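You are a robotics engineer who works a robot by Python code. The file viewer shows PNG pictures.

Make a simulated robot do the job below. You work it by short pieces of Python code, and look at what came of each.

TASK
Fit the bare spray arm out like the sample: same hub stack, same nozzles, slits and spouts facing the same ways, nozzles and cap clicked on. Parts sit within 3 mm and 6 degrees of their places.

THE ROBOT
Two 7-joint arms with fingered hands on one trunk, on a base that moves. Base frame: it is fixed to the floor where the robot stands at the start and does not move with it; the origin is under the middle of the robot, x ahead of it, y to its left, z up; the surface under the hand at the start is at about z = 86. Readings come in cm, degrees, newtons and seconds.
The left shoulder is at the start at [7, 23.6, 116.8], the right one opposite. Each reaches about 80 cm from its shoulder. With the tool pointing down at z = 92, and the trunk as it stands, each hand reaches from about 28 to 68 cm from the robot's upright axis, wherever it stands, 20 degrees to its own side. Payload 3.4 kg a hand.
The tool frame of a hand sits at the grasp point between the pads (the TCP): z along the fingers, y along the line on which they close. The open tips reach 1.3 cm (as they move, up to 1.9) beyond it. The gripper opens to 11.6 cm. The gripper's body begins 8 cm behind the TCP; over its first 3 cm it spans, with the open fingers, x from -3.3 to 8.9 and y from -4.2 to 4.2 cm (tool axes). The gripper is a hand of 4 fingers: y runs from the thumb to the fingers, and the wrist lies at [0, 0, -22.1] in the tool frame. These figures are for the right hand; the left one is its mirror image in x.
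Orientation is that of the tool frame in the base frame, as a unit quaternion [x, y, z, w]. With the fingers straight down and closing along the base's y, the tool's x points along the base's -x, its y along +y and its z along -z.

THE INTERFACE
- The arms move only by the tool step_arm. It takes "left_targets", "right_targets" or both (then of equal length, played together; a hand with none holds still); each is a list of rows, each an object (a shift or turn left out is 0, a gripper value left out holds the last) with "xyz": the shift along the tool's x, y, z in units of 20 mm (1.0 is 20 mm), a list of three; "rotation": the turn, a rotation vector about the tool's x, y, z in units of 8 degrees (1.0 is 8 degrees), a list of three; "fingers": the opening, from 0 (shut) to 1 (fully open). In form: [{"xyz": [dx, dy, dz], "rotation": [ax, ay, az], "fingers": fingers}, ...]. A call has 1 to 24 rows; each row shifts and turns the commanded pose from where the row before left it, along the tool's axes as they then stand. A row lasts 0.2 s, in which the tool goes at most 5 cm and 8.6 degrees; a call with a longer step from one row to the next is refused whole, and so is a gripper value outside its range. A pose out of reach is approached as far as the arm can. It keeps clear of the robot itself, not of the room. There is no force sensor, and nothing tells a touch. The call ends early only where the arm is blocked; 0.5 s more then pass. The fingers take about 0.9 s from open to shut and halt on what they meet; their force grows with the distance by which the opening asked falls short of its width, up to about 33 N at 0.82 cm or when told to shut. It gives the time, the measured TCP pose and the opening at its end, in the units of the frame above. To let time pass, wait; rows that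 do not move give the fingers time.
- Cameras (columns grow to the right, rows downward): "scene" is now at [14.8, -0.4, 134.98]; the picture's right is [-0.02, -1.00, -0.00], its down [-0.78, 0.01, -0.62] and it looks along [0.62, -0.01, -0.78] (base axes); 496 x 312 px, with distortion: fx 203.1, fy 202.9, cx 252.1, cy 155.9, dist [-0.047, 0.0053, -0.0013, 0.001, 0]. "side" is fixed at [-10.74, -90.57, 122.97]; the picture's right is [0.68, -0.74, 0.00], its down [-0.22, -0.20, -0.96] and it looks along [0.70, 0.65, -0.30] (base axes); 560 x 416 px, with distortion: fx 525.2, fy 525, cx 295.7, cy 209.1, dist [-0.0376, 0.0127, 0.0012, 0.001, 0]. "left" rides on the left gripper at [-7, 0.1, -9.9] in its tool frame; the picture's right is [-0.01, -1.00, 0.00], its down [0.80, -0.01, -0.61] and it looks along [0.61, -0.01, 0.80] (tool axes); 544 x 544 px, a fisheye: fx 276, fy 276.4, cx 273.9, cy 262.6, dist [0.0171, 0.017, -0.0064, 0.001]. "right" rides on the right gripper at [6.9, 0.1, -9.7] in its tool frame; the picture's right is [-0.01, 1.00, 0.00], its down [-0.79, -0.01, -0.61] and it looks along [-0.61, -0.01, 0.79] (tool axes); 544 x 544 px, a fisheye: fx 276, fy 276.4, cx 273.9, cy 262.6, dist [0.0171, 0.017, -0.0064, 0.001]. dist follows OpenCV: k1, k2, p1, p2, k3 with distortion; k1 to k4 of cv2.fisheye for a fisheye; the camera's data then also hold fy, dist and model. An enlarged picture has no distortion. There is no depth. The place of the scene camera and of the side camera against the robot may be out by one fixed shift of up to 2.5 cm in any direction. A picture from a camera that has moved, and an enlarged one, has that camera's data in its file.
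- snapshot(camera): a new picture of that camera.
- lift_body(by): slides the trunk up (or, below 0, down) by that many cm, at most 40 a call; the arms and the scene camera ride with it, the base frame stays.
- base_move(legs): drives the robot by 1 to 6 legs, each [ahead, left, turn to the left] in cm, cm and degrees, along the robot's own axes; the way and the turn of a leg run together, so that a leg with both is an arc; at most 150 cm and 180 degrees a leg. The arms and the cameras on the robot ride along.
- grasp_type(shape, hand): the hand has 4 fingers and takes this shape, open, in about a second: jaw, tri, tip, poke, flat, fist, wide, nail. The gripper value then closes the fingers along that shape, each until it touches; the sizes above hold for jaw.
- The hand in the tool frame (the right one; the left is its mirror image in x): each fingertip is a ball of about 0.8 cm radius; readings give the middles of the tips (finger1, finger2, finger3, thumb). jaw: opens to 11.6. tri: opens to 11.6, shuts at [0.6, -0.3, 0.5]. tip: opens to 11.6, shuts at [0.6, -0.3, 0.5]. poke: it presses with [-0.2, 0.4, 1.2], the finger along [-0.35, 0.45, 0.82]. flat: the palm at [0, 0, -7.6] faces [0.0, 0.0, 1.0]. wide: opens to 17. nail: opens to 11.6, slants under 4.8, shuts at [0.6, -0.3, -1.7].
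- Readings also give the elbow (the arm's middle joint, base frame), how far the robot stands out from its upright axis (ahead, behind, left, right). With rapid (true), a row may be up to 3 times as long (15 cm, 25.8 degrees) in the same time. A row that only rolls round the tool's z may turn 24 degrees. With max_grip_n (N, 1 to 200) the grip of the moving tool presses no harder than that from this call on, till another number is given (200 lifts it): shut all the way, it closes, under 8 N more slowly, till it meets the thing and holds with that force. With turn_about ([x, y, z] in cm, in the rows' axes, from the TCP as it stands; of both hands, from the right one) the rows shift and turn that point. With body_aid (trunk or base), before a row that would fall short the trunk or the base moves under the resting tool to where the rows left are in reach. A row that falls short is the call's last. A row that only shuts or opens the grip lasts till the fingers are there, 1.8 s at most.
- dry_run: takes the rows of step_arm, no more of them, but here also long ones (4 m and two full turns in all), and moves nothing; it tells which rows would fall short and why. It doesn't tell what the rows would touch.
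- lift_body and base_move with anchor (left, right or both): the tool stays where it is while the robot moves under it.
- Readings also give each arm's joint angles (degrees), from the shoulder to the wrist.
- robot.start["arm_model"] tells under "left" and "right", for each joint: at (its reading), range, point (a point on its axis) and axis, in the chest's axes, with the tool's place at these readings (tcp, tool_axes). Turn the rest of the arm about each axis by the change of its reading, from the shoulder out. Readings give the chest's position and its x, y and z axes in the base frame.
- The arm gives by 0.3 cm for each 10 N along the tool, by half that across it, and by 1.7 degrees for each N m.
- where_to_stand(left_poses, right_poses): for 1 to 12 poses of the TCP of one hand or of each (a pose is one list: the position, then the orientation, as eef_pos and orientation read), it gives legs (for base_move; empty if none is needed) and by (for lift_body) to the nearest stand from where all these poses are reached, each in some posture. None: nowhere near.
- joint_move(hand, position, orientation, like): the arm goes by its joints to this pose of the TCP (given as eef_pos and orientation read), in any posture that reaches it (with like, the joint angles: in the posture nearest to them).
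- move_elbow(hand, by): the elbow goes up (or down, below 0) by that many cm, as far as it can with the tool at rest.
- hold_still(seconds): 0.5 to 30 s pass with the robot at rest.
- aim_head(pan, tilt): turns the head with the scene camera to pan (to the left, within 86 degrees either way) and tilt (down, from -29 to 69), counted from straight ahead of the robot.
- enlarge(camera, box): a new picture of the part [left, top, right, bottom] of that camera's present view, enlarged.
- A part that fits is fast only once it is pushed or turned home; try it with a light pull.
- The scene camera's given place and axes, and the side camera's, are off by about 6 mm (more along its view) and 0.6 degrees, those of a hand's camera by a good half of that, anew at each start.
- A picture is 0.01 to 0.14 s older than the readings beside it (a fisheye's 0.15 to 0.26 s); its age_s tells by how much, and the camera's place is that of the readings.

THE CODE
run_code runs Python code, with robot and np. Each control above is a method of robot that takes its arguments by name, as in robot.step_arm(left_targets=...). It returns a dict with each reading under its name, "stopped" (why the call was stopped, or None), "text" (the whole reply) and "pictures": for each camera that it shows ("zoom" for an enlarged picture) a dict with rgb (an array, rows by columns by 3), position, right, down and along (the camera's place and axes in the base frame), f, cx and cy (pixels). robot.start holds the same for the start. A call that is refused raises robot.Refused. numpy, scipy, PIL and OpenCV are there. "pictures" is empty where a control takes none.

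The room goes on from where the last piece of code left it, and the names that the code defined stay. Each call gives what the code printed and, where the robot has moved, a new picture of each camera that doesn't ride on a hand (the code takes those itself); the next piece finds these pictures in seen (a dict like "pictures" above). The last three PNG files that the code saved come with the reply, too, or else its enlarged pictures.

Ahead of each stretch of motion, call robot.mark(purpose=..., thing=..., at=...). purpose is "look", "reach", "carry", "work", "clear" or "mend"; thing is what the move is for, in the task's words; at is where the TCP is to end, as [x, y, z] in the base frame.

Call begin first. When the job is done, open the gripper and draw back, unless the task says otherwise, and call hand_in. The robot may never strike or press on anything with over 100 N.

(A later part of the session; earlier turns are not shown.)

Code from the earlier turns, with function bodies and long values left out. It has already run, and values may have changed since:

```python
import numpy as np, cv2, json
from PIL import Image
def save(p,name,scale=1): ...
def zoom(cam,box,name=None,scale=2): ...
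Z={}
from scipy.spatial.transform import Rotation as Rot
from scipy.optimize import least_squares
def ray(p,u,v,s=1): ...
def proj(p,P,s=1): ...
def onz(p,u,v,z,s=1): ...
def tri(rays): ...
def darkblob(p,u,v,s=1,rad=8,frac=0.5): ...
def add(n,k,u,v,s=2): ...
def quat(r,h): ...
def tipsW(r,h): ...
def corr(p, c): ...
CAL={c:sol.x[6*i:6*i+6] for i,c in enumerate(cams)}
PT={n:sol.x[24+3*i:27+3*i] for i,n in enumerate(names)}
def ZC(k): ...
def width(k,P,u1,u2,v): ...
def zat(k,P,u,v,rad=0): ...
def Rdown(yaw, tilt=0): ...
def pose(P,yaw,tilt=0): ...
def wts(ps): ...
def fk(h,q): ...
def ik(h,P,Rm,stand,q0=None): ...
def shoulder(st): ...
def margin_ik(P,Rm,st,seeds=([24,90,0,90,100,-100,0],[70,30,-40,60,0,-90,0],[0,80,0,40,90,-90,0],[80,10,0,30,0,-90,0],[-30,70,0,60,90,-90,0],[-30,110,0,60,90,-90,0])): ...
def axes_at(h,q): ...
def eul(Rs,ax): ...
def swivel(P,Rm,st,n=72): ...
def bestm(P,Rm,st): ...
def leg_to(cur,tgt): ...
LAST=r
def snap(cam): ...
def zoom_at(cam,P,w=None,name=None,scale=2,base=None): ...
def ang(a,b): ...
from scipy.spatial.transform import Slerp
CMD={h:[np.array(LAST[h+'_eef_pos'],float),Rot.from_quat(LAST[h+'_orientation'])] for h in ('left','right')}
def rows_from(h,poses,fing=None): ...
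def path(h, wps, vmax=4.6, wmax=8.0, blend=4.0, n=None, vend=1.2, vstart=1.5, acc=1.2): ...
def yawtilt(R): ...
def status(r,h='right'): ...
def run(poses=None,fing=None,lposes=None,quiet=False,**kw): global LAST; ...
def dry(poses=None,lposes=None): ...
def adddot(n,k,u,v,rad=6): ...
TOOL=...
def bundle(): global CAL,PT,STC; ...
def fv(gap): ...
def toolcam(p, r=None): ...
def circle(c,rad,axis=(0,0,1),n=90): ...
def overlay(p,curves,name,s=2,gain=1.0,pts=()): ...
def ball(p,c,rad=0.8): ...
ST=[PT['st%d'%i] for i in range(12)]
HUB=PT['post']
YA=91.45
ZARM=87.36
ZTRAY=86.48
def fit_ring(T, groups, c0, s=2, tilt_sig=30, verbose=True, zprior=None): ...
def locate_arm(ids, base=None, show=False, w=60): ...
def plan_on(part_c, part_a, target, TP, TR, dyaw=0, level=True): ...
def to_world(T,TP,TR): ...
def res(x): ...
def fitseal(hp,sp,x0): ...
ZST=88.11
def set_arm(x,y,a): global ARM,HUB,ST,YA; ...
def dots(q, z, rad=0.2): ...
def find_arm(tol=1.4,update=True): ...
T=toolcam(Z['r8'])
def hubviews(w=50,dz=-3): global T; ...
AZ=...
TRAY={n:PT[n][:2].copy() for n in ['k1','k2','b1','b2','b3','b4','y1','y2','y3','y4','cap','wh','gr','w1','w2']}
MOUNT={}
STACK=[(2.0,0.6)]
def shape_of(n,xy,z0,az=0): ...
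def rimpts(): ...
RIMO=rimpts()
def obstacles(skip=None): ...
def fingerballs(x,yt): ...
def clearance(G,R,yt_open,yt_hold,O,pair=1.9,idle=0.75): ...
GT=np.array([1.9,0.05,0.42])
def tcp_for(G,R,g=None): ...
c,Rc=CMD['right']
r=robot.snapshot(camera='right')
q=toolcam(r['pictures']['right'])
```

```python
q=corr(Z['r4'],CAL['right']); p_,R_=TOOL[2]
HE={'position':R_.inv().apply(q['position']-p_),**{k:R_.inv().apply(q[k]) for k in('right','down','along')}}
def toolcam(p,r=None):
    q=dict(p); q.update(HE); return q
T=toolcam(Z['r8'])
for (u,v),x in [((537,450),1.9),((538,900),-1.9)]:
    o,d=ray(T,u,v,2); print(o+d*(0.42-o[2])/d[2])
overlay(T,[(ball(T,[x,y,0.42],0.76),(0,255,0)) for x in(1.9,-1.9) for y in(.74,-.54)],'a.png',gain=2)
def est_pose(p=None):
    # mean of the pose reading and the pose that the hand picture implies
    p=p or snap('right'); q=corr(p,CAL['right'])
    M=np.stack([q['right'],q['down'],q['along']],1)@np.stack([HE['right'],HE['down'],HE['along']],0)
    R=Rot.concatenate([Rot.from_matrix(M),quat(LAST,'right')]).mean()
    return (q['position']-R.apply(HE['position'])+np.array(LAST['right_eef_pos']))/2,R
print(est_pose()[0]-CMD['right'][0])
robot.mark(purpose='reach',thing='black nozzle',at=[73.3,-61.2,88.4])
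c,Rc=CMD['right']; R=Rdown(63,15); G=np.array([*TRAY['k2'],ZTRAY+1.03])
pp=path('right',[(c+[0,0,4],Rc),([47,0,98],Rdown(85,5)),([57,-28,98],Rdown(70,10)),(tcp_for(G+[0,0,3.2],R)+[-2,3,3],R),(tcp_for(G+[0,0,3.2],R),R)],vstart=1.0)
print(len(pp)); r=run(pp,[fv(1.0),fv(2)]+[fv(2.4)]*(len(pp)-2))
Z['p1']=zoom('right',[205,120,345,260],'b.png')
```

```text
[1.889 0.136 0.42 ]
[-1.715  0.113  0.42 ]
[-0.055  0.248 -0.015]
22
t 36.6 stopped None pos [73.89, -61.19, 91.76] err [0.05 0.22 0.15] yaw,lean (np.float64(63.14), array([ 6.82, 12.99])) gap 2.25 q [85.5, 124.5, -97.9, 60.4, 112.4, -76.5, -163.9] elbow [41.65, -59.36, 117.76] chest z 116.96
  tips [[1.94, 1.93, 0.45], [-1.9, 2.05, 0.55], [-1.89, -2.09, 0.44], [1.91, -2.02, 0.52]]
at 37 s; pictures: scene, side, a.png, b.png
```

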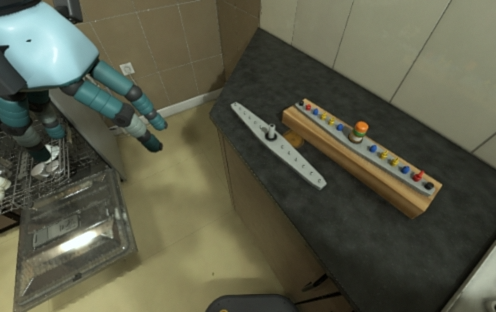

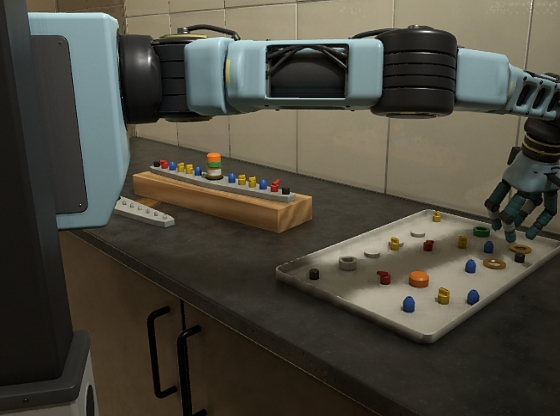

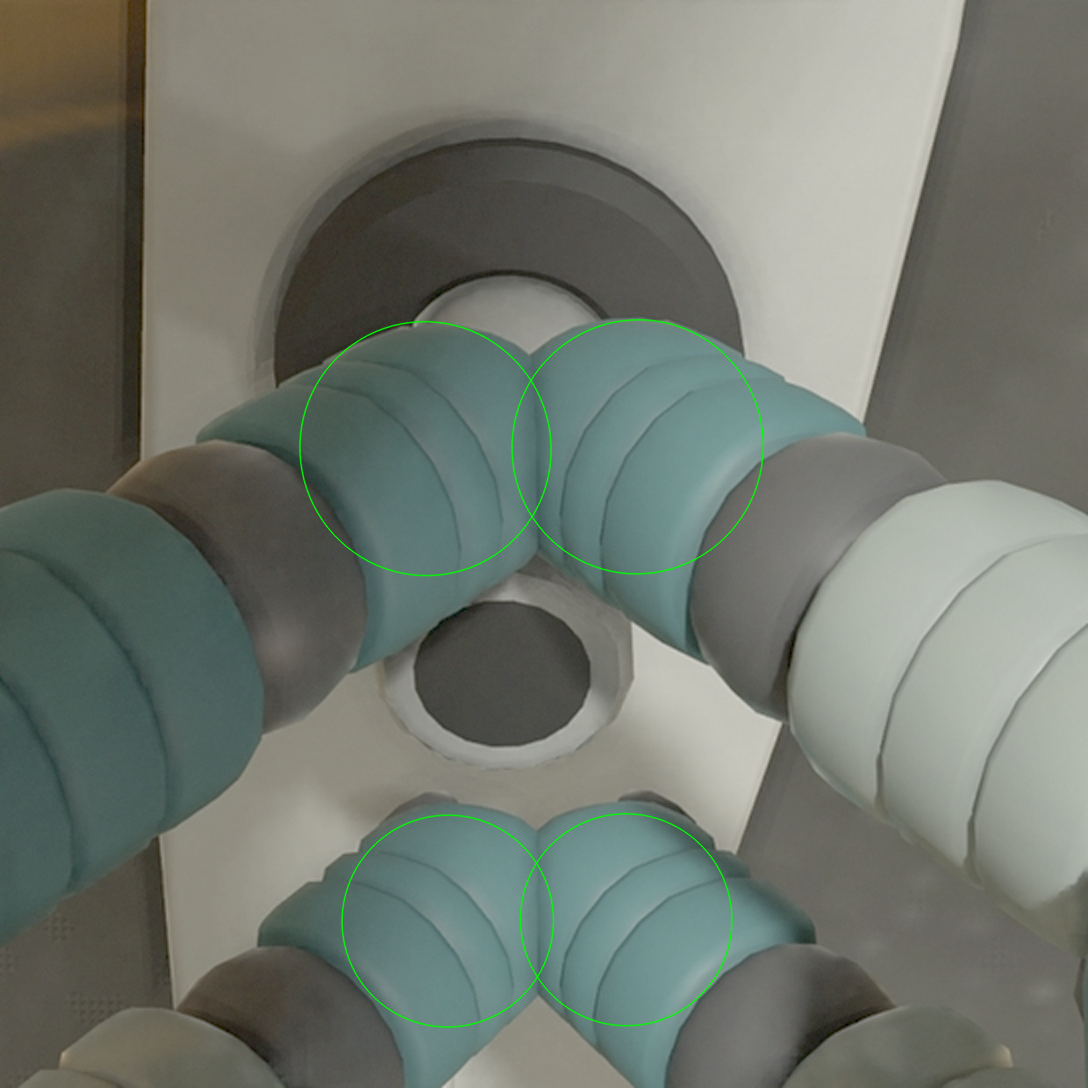

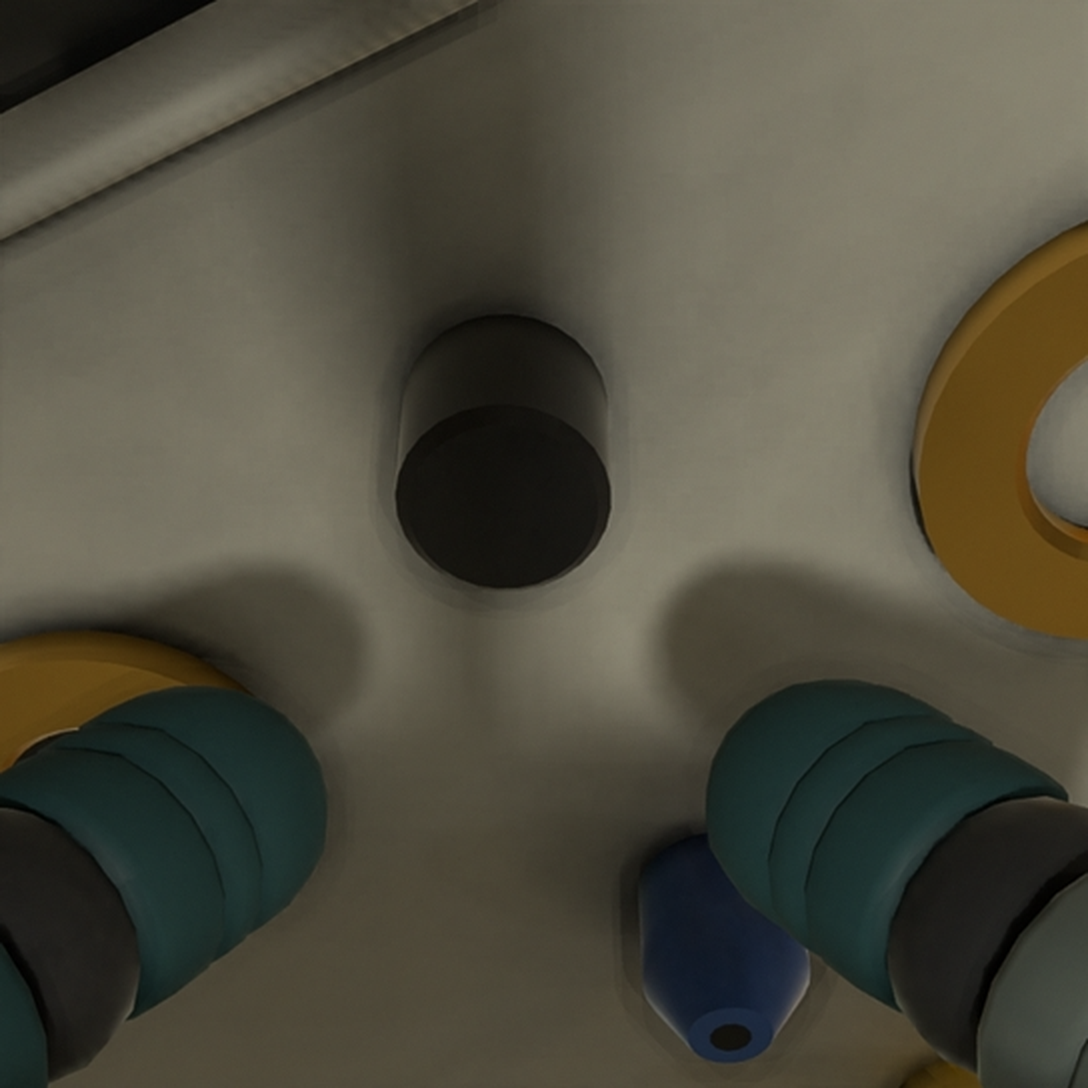

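```python
from scipy.ndimage import map_coordinates
PROF={'k':[(0.79,0.02),(0.79,1.16),(0.70,1.25)],'b':[(0.79,0.02),(0.79,1.1),(0.32,1.92)],'y':[(0.79,0.02),(0.79,1.12),(0.71,1.2)],'r':[(0.79,0.02),(0.79,1.12),(0.71,1.2)],
      'wh':[(1.5,0.02),(1.5,1.38)],'gr':[(1.52,0.05),(1.52,1.12),(1.46,1.18)],'cap':[(1.49,0.02),(1.49,1.18),(1.2,1.46)],'w':[(1.77,0.02),(1.77,0.39)]}
def score_img(rgb,k):
    f=rgb.astype(np.float32)+4; R,G,B=f[...,0],f[...,1],f[...,2]; S=R+G+B
    return {'k':-S/300,'b':(B-R)/S*3,'y':(G-B)/S*3,'r':(R-G)/S*3,'wh':S/300,'gr':(G-R)/S*3,'cap':(R-B)/S*3,'w':(R-B)/S*3}[k]
def finger_mask(T,r=None):
    m=np.zeros(T['rgb'].shape[:2],np.uint8)
    for t in (r or LAST)['right_fingertips']:
        yt=abs(t[1])+0.08; sg=np.sign(t[1]); sl=np.radians(np.interp(yt,[0.8,1.7,3.8,6.6],[43,38,22,0]))
        for s,rr in [(0,.84),(.5,.86),(1,.88),(1.5,.9),(2,.95),(2.7,1.05),(3.4,1.1),(4.2,1.2)]:
            uv=proj(T,ball(T,[np.sign(t[0])*1.9,0.05+sg*(yt+s*np.sin(sl)),0.45-s*np.cos(sl)],rr)); cv2.fillPoly(m,[np.round(uv).astype(np.int32)],1)
    return m
def frame(up):
    up=np.array(up,float)/np.linalg.norm(up); e1=np.array([1.,0,0])-up[0]*up; e1/=np.linalg.norm(e1); return np.stack([e1,np.cross(up,e1),up],1)
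def fit_part(T,k,base0,up0,pos_sig=(1,1,0.1),tilt_sig=0.01,mask=None,az=None,name='a.png',gain=1.8,search=(30,12,5,3),pin=None,extra=()):
    # silhouette fit of a turned part; base0 = centre of its underside, up0 = its axis (frame of T)
    prof=np.array(PROF[k]); hs=np.unique(np.r_[prof[:,1],np.arange(prof[0,1],prof[-1,1],0.08)]); rs=np.interp(hs,prof[:,1],prof[:,0])
    th=np.linspace(0,2*np.pi,120,endpoint=False); M=np.array([[r_*np.cos(t),r_*np.sin(t),h] for r_,h in zip(rs,hs) for t in th])
    F0=frame(up0); sc_=cv2.GaussianBlur(score_img(T['rgb'],k),(0,0),0.8)
    def place(x,M): return np.array(base0)+F0@x[:3]+M@(F0@Rot.from_rotvec(np.radians([x[3],x[4],0])).as_matrix()).T
    x=np.zeros(5); H,W=sc_.shape
    for L in search:
        uv=proj(T,place(x,M)); hull=cv2.convexHull(uv.astype(np.float32),returnPoints=False)[:,0]; cen=uv.mean(0)
        Q=[];N=[]
        for a,b in zip(hull,np.roll(hull,-1)):
            d=uv[b]-uv[a]; l=np.linalg.norm(d)
            if l<0.3: continue
            n=np.array([d[1],-d[0]])/l; n*=np.sign(n@(uv[a]-cen)); m=max(1,int(l/3))
            for f in (np.arange(m)+.5)/m: Q.append(M[a]*(1-f)+M[b]*f); N.append(n)
        Q=np.array(Q);N=np.array(N)
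        if k in 'yr': keep=(Q[:,2]<1.0); Q=Q[keep];N=N[keep]
        u0=proj(T,place(x,Q)); ts=np.arange(-L,L+.01,0.25); S=u0[:,None]+ts[None,:,None]*N[:,None]
        v=map_coordinates(sc_,[S[...,1],S[...,0]],order=1,mode='nearest'); g=(v[:,:-4]-v[:,4:]); tt=ts[2:-2]
        j=g.argmax(1); gm=g.max(1); wv=np.clip(g-0.6*gm[:,None],0,None)*(abs(tt[None]-tt[j][:,None])<2); te=(wv*tt).sum(1)/np.maximum(wv.sum(1),1e-9)
        E=u0+te[:,None]*N; ok=(gm>0.25*np.percentile(gm,75))&(E[:,0]>2)&(E[:,0]<W-3)&(E[:,1]>2)&(E[:,1]<H-3)
        if mask is not None: ok&=map_coordinates(mask,[u0[:,1],u0[:,0]],order=0,mode='nearest')==0
        def res(x):
            r=[((proj(T,place(x,Q[ok]))-E[ok])*N[ok]).sum(1)/max(0.7,L/10),3*x[:3]/np.array(pos_sig),3*x[3:]/tilt_sig]
            if pin is not None: r.append(3*(place(x,np.array([[0,0,pin[1]]]))[0]-pin[0])/np.array(pin[2]))
            for Pm,uv_ in extra: r.append(4*(proj(T,place(x,np.array([Pm])))[0]-uv_)/max(0.7,L/10))
            return np.concatenate(r)
        s_=least_squares(res,x,loss='soft_l1'); x=s_.x
    base=place(x,np.zeros((1,3)))[0]; up=place(x,np.array([[0,0,1.]]))[0]-base
    e=((proj(T,place(x,Q[ok]))-E[ok])*N[ok]).sum(1)
    print(k,'base',base,'shift',x[:3],'tilt',x[3:],'n',ok.sum(),'med|e| px',round(np.median(abs(e)),2))
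    if name:
        overlay(T,[(circle(base+up*h,r_,up),(255,0,255)) for r_,h in prof],name,gain=gain)
        im=np.array(Image.open(name))
        for u,v in E[ok]: cv2.circle(im,(int(round(2*u+.5)),int(round(2*v+.5))),1,(0,255,0),-1)
        Image.fromarray(im).save(name)
    return base,up
TP,TR=est_pose(); T=toolcam(Z['p1']); up=TR.inv().apply([0,0,1]); b0=TR.inv().apply(np.array([*TRAY['k2'],ZTRAY])-TP)
b,_=fit_part(T,'k',b0,up,pos_sig=(1,1,1),mask=finger_mask(T))
print(TP+TR.apply(b),TRAY['k2'],TP-CMD['right'][0])
o,d=ray(to_world(T,TP,TR),730,1036,2); print('b4',o+d*(ZTRAY+1.92-o[2])/d[2],TRAY['b4'])
for u,v in [(327,800),(706,800)]:
    o,d=ray(T,u,v,2); print(o+d*(0.45-o[2])/d[2])
```

```text
k base [ 3.131 -0.096  4.494] shift [-0.08   0.153  0.151] tilt [ 0. -0.] n 125 med|e| px 0.31
[ 73.184 -62.922  86.631] [ 73.011 -62.924] [0.095 0.21  0.169]
b4 [ 73.831 -57.229  88.4  ] [ 73.664 -57.359]
[ 1.943 -1.201  0.45 ]
[1.92  1.213 0.45 ]
at 37 s; pictures: a.png
```

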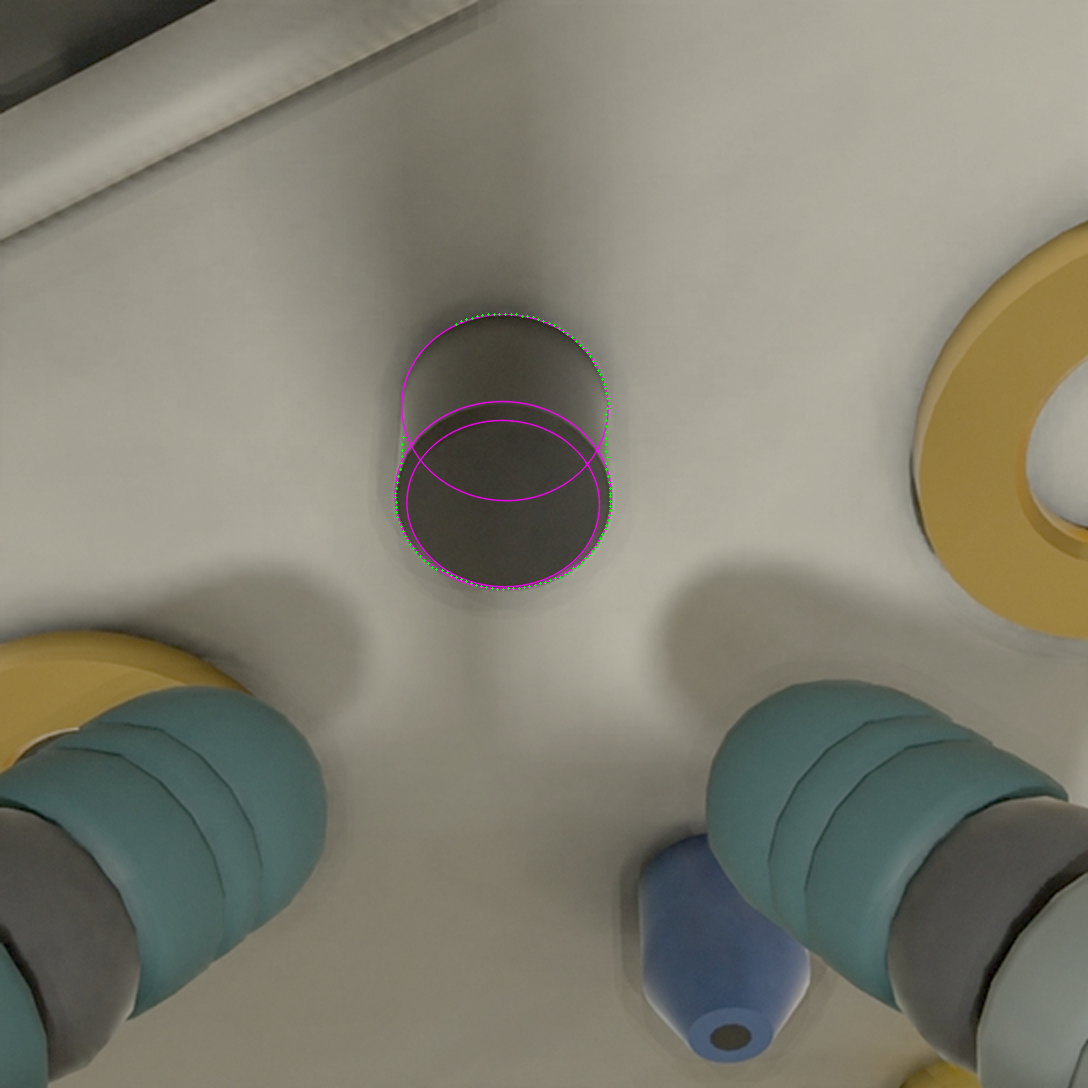

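```python
PROF.update({'k':[(0.8,0.02),(0.8,1.15),(0.71,1.24)],'b':[(0.8,0.02),(0.8,1.1),(0.32,1.92)],'y':[(0.8,0.02),(0.8,1.12),(0.72,1.2)],'r':[(0.8,0.02),(0.8,1.12),(0.72,1.2)]})
GT=np.array([1.92,0.02,0.45])
b,_=fit_part(T,'k',b0,up,pos_sig=(1,1,0.1),mask=finger_mask(T),name=None); B=TP+TR.apply(b); print(B)
def cmd_for(g_tool,target,TP,TR,Rw=None):
    Rw=Rw or Rot.identity()
    return CMD['right'][0]+(np.array(target)-(Rw*TR).apply(g_tool)-TP), Rw*CMD['right'][1]
p1,R1_=cmd_for(GT,B+[0,0,1.03],TP,TR)
pp=path('right',[(p1+[0,0,1.8],R1_),(p1,R1_)],vmax=1.0,vstart=0.8,vend=0.3,acc=0.25)
r=run(pp)
Z['p2']=zoom('right',[215,165,335,285],'a.png')
Z['d7']=zoom_at('side',B+[0,0,1.5],70,'b.png')
```

```text
k base [ 3.09  -0.099  4.606] shift [-0.148  0.156  0.053] tilt [ 0. -0.] n 124 med|e| px 0.41
[ 73.217 -62.863  86.533]
t 37.9 stopped None pos [73.97, -61.31, 88.46] err [0.04 0.22 0.14] yaw,lean (np.float64(63.14), array([ 6.82, 12.99])) gap 2.25 q [89.6, 122.9, -104.9, 58.1, 113.1, -72.9, -165.8] elbow [42.03, -58.89, 116.35] chest z 116.96
  tips [[1.94, 1.93, 0.45], [-1.9, 2.05, 0.55], [-1.89, -2.09, 0.44], [1.91, -2.02, 0.52]]
at 38 s; pictures: scene, side, a.png, b.png
```

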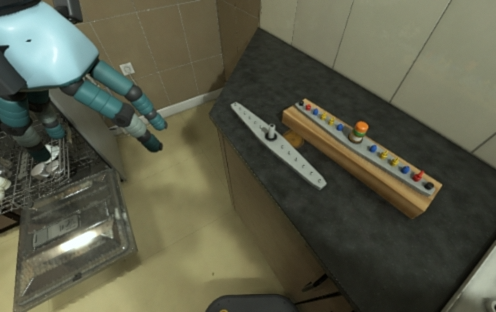

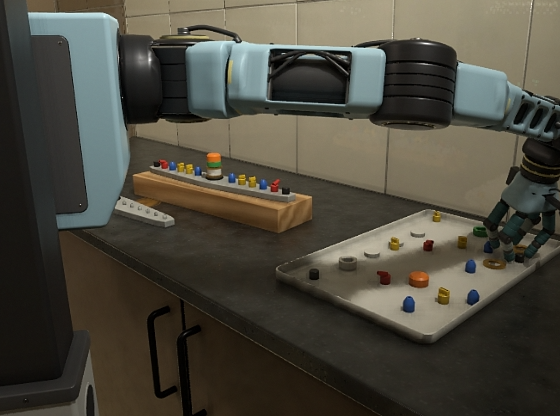

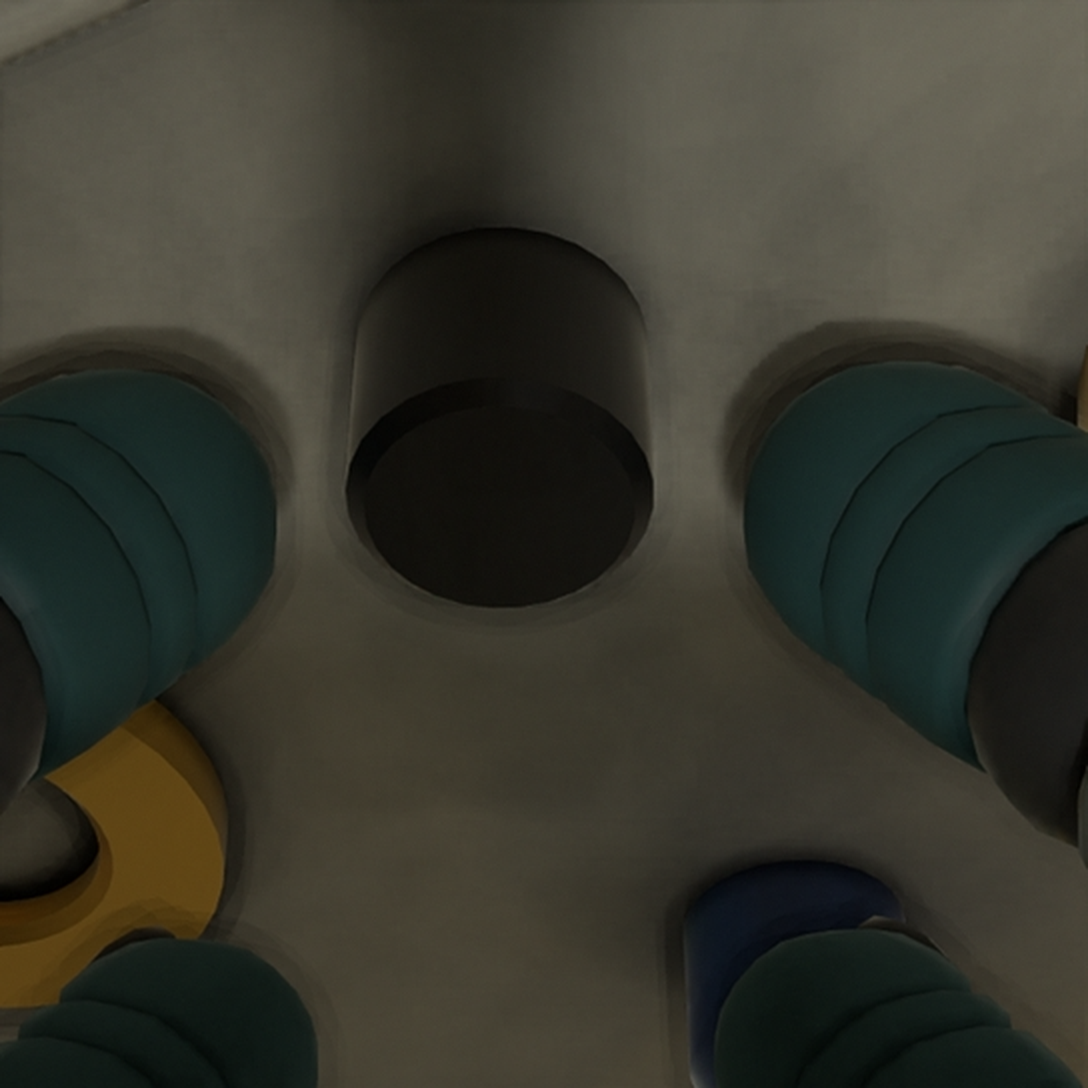

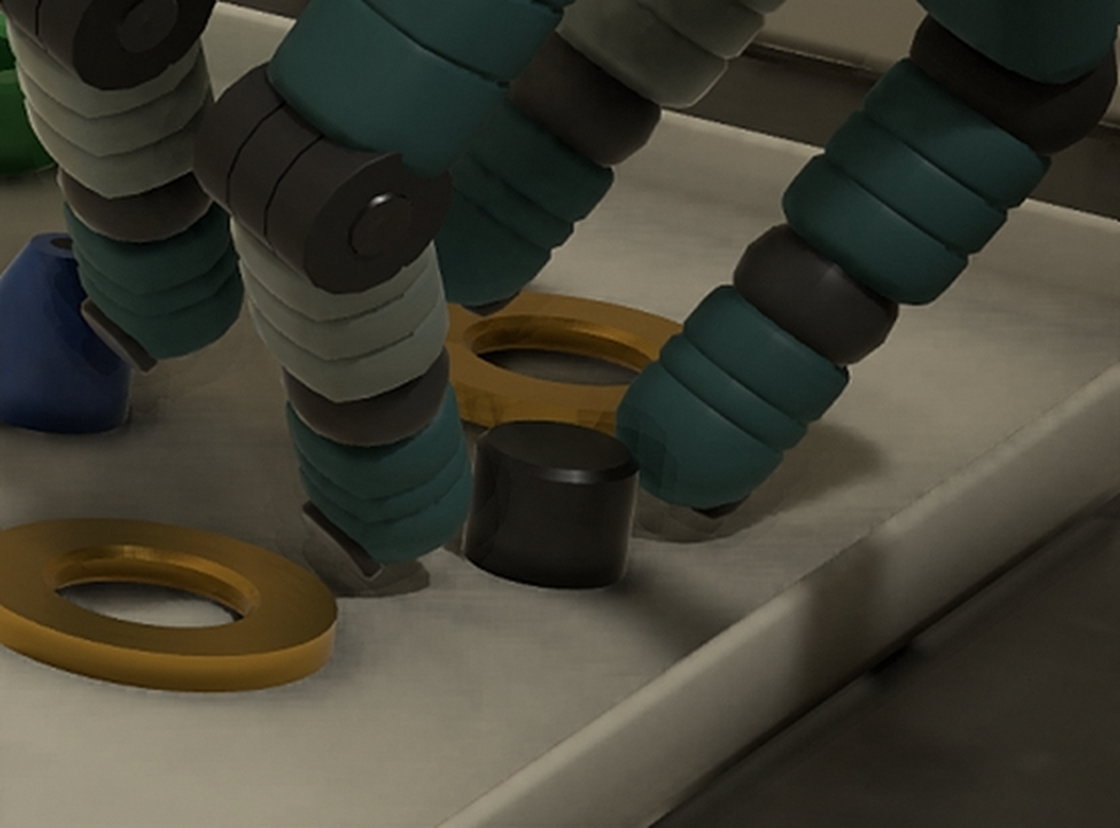

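```python
TP,TR=est_pose(); T=toolcam(Z['p2']); up=TR.inv().apply([0,0,1])
b,_=fit_part(T,'k',GT-1.03*up,up,pos_sig=(1,1,1),mask=finger_mask(T))
F=frame(up); print('pinch rel. to base (x,y,h)',F.T@(GT-b), TP+TR.apply(b))
im=np.array(Image.open('a.png'))
for y in(1.98,-1.97):
    uv=proj(T,ball(T,[GT[0],y,GT[2]],0.76),2); cv2.polylines(im,[np.round(uv*16).astype(np.int32)],False,(255,255,0),1,cv2.LINE_AA,4)
Image.fromarray(im).save('a.png')
```

```text
k base [ 2.322 -0.048  1.57 ] shift [ 0.102  0.071 -0.155] tilt [0. 0.] n 150 med|e| px 0.81
pinch rel. to base (x,y,h) [-0.102 -0.071  1.185] [ 73.227 -62.978  86.404]
at 38 s; pictures: a.png
```

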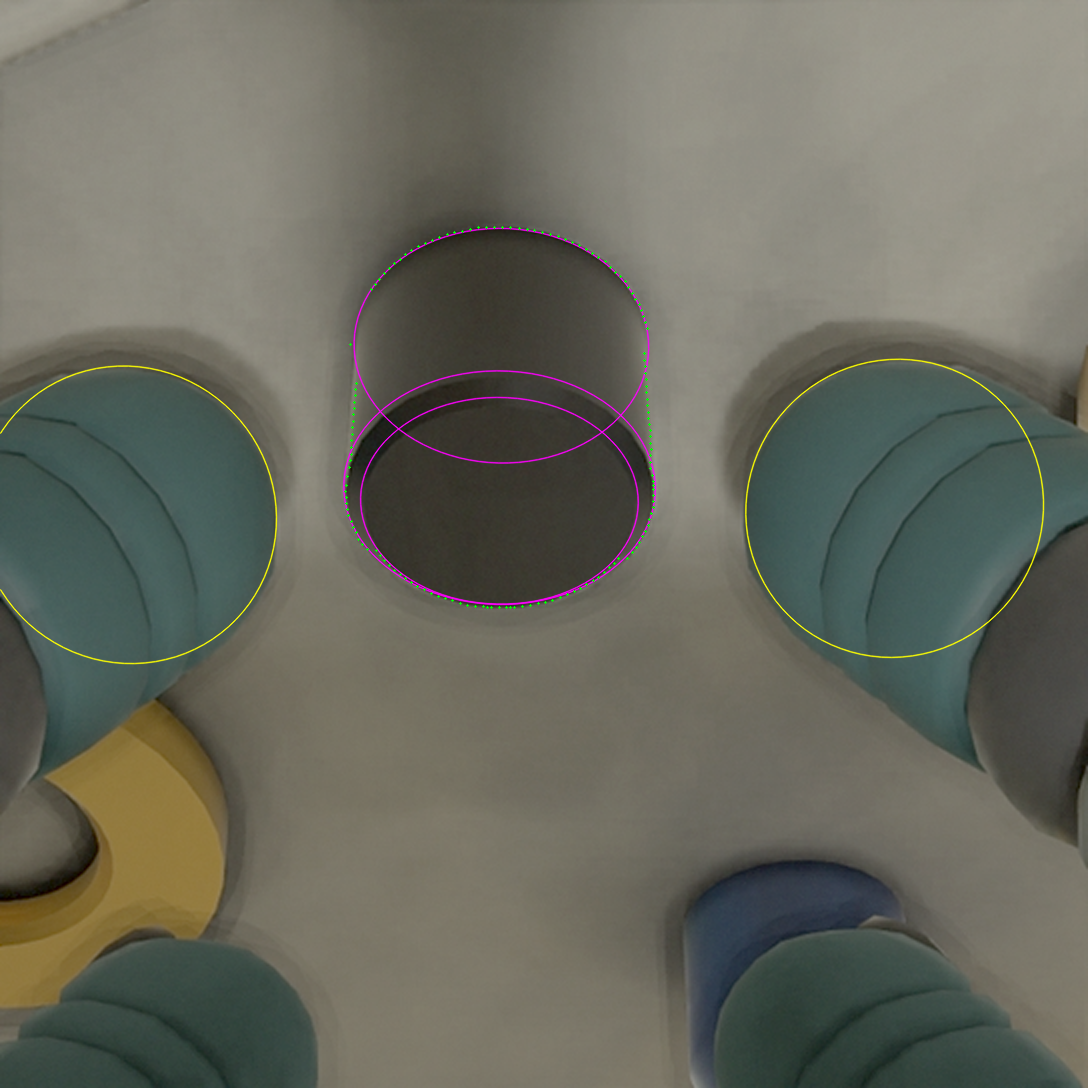

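```python
for H_ in(1.25,1.3):
    PROF['k']=[(0.8,0.02),(0.8,H_-0.1),(0.7,H_)]
    bh,_=fit_part(toolcam(Z['p1']),'k',b0,up,pos_sig=(1,1,1),name=None)
    b,_=fit_part(T,'k',GT-1.03*up,up,pos_sig=(1,1,1),mask=finger_mask(T))
    print(H_,F.T@(GT-b),F.T@(GT-bh))
```

```text
k base [ 3.093 -0.099  4.597] shift [-0.143  0.156  0.061] tilt [ 0. -0.] n 124 med|e| px 0.39
k base [ 2.321 -0.047  1.571] shift [ 0.101  0.071 -0.156] tilt [0. 0.] n 150 med|e| px 0.79
1.25 [-0.101 -0.071  1.186] [-0.074 -0.131  4.309]
k base [ 3.052 -0.1    4.769] shift [-0.227  0.158 -0.095] tilt [-0. -0.] n 125 med|e| px 0.24
k base [ 2.262 -0.048  1.731] shift [ 0.004  0.072 -0.295] tilt [ 0. -0.] n 156 med|e| px 0.6
1.3 [-0.004 -0.072  1.325] [ 0.009 -0.133  4.465]
at 38 s; pictures: a.png
```

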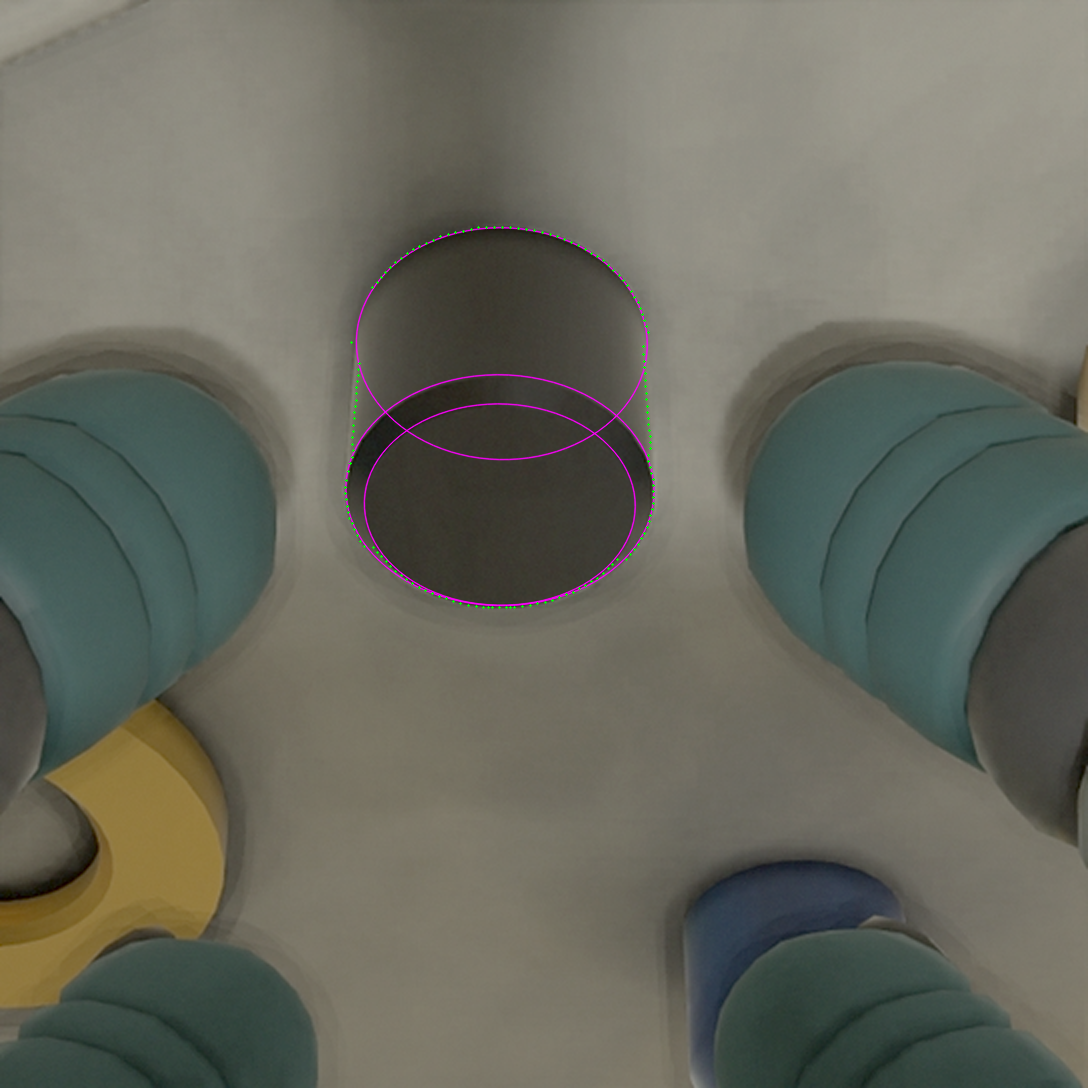

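```python
PROF['k']=[(0.79,0.02),(0.79,1.185),(0.69,1.285)]
c,Rc=CMD['right']; c1=c+TR.apply(F@np.array([0.09,0.05,-0.17]))
r=run([(c1,Rc),(c1,Rc)],quiet=True)
r=run([(c1,Rc)],0.0,max_grip_n=14)
Z['p3']=zoom('right',[215,165,335,285]); T=toolcam(Z['p3'])
b,u_=fit_part(T,'k',GT-1.03*up,up,pos_sig=(1,1,1),tilt_sig=10,mask=finger_mask(T)); print(F.T@(GT-b))
Z['d7']=zoom_at('side',B+[0,0,1.5],70,'b.png')
```

```text
t 39.5 stopped None pos [74.0, -61.33, 88.36] err [0.07 0.3  0.21] yaw,lean (np.float64(63.14), array([ 6.73, 12.93])) gap 0.77 q [89.8, 122.7, -105.2, 57.7, 113.1, -72.9, -166.1] elbow [42.23, -58.91, 116.14] chest z 116.92
  tips [[1.87, 1.53, 0.55], [-1.83, 0.84, 0.5], [-1.92, -1.09, 0.45], [1.9, -1.44, 0.53]]
k base [2.228 0.098 1.329] shift [ 0.073 -0.075  0.101] tilt [-1.192  3.838] n 107 med|e| px 0.58
[-0.073  0.075  0.929]
at 39 s; pictures: scene, side, a.png, b.png
```

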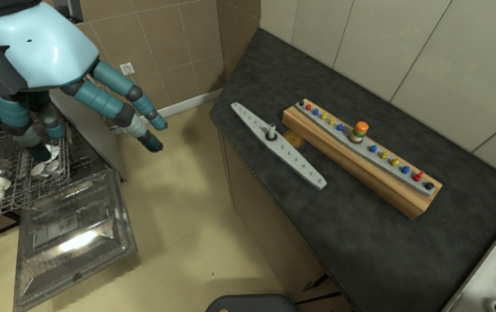

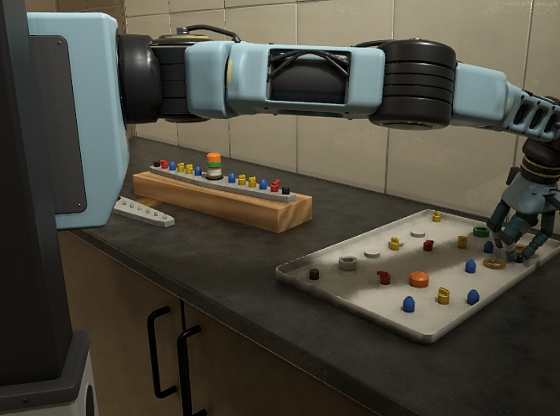

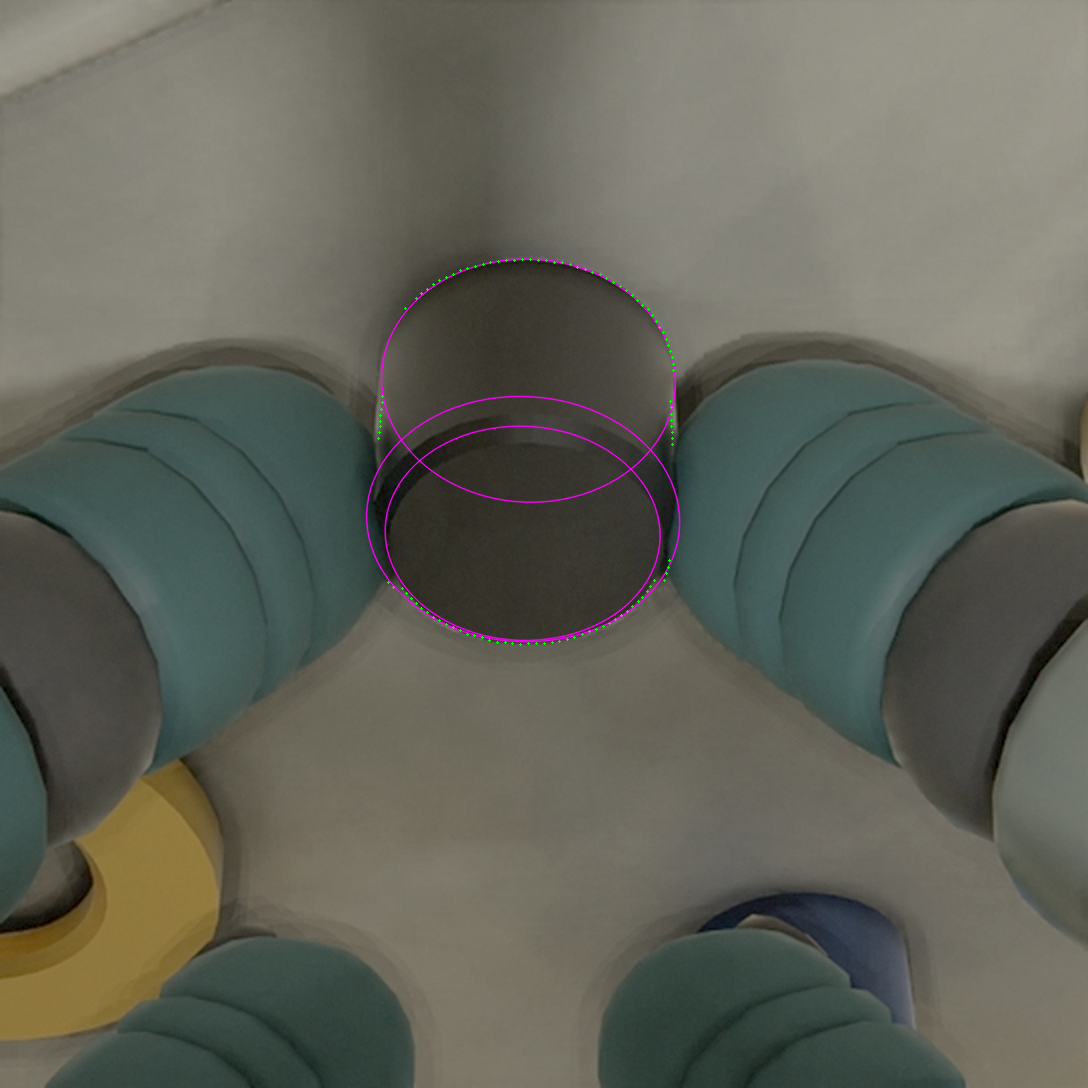

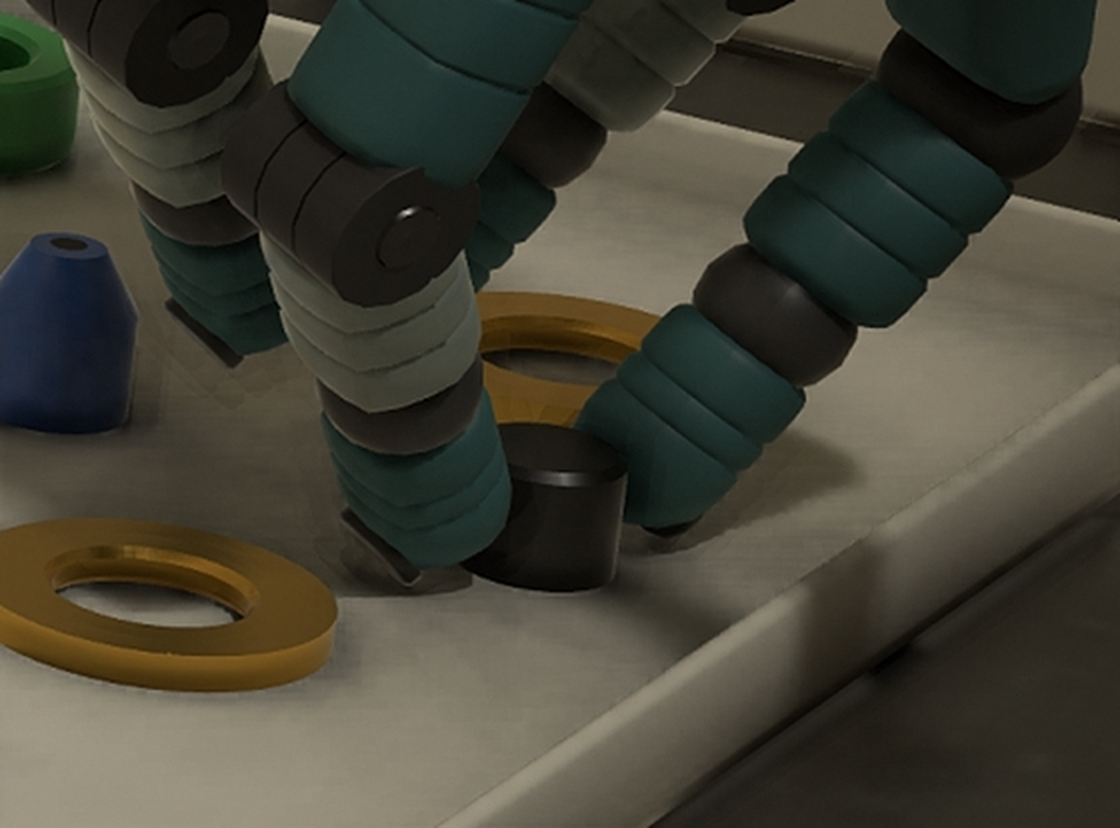

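```python
b,u_=fit_part(T,'k',GT-1.02*up,up,pos_sig=(1,1,0.05),mask=finger_mask(T),name=None); print(F.T@(GT-b))
HELD=dict(b=b,up=up,h=float((F.T@(GT-b))[2]))
def carry_to(i,yaw,tilt,hover=1.35,via=([54,-27,96.5],),lift=6,off=(0.1,0.2,0.05)):
    c,Rc=CMD['right']; R=Rdown(yaw,tilt); tgt=tcp_for(ST[i]+[0,0,hover],R,HELD['b'])-np.array(off)
    sl=Slerp([0,1],Rot.concatenate([Rc,R])); P=[c+[0,0,lift]]+[np.array(v,float) for v in via]+[tgt+[0.5,-1.5,4.0]]
    L=np.r_[0,np.cumsum(np.linalg.norm(np.diff(P,axis=0),axis=1))]
    return path('right',[(p,sl(l/L[-1])) for p,l in zip(P,L)]+[(tgt,R)],vstart=0.6,vend=0.7,acc=0.9,blend=5)
robot.mark(purpose='carry',thing='black nozzle onto the outer right stub',at=[44.5,-0.9,89.3])
pp=carry_to(11,YA,15); print(len(pp)); d=dry(pp)
if 'every row' in d['text']:
    r=run(pp)
    Z['p4']=zoom('right',[215,150,335,270]); T=toolcam(Z['p4']); overlay(T,[(circle(b+up*h,r_,up),(255,0,255)) for r_,h in PROF['k']],'a.png',gain=1.8)
    Z['d8']=zoom_at('side',ST[11]+[0,0,1.5],60,'b.png')
    Z['h2']=zoom_at('scene',ST[11]+[0,0,1],w=50,name='c.png')
```

```text
k base [2.256 0.086 1.332] shift [ 0.1   -0.064  0.081] tilt [-0.  0.] n 117 med|e| px 0.72
[-0.1    0.064  0.939]
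21
every row is in reach
right fingertips at the last pose, as now bent (base frame): [[43.1, -2.7, 90.4], [43.5, 1.0, 91.4], [45.5, 1.0, 91.4], [46.0, -2.6, 90.4]]
t 45.0 stopped None pos [44.54, -0.93, 91.43] err [0.03 0.17 0.15] yaw,lean (np.float64(91.69), array([-0.05, 14.78])) gap 0.9 q [68.6, 61.4, -74.0, 123.2, 73.2, -79.5, -64.4] elbow [55.53, -35.22, 111.59] chest z 116.72
  tips [[1.85, 1.26, 0.44], [-1.89, 0.49, 0.37], [-1.91, -0.75, 0.39], [1.96, -1.46, 0.4]]
at 45 s; pictures: scene, side, a.png, b.png, c.png
```

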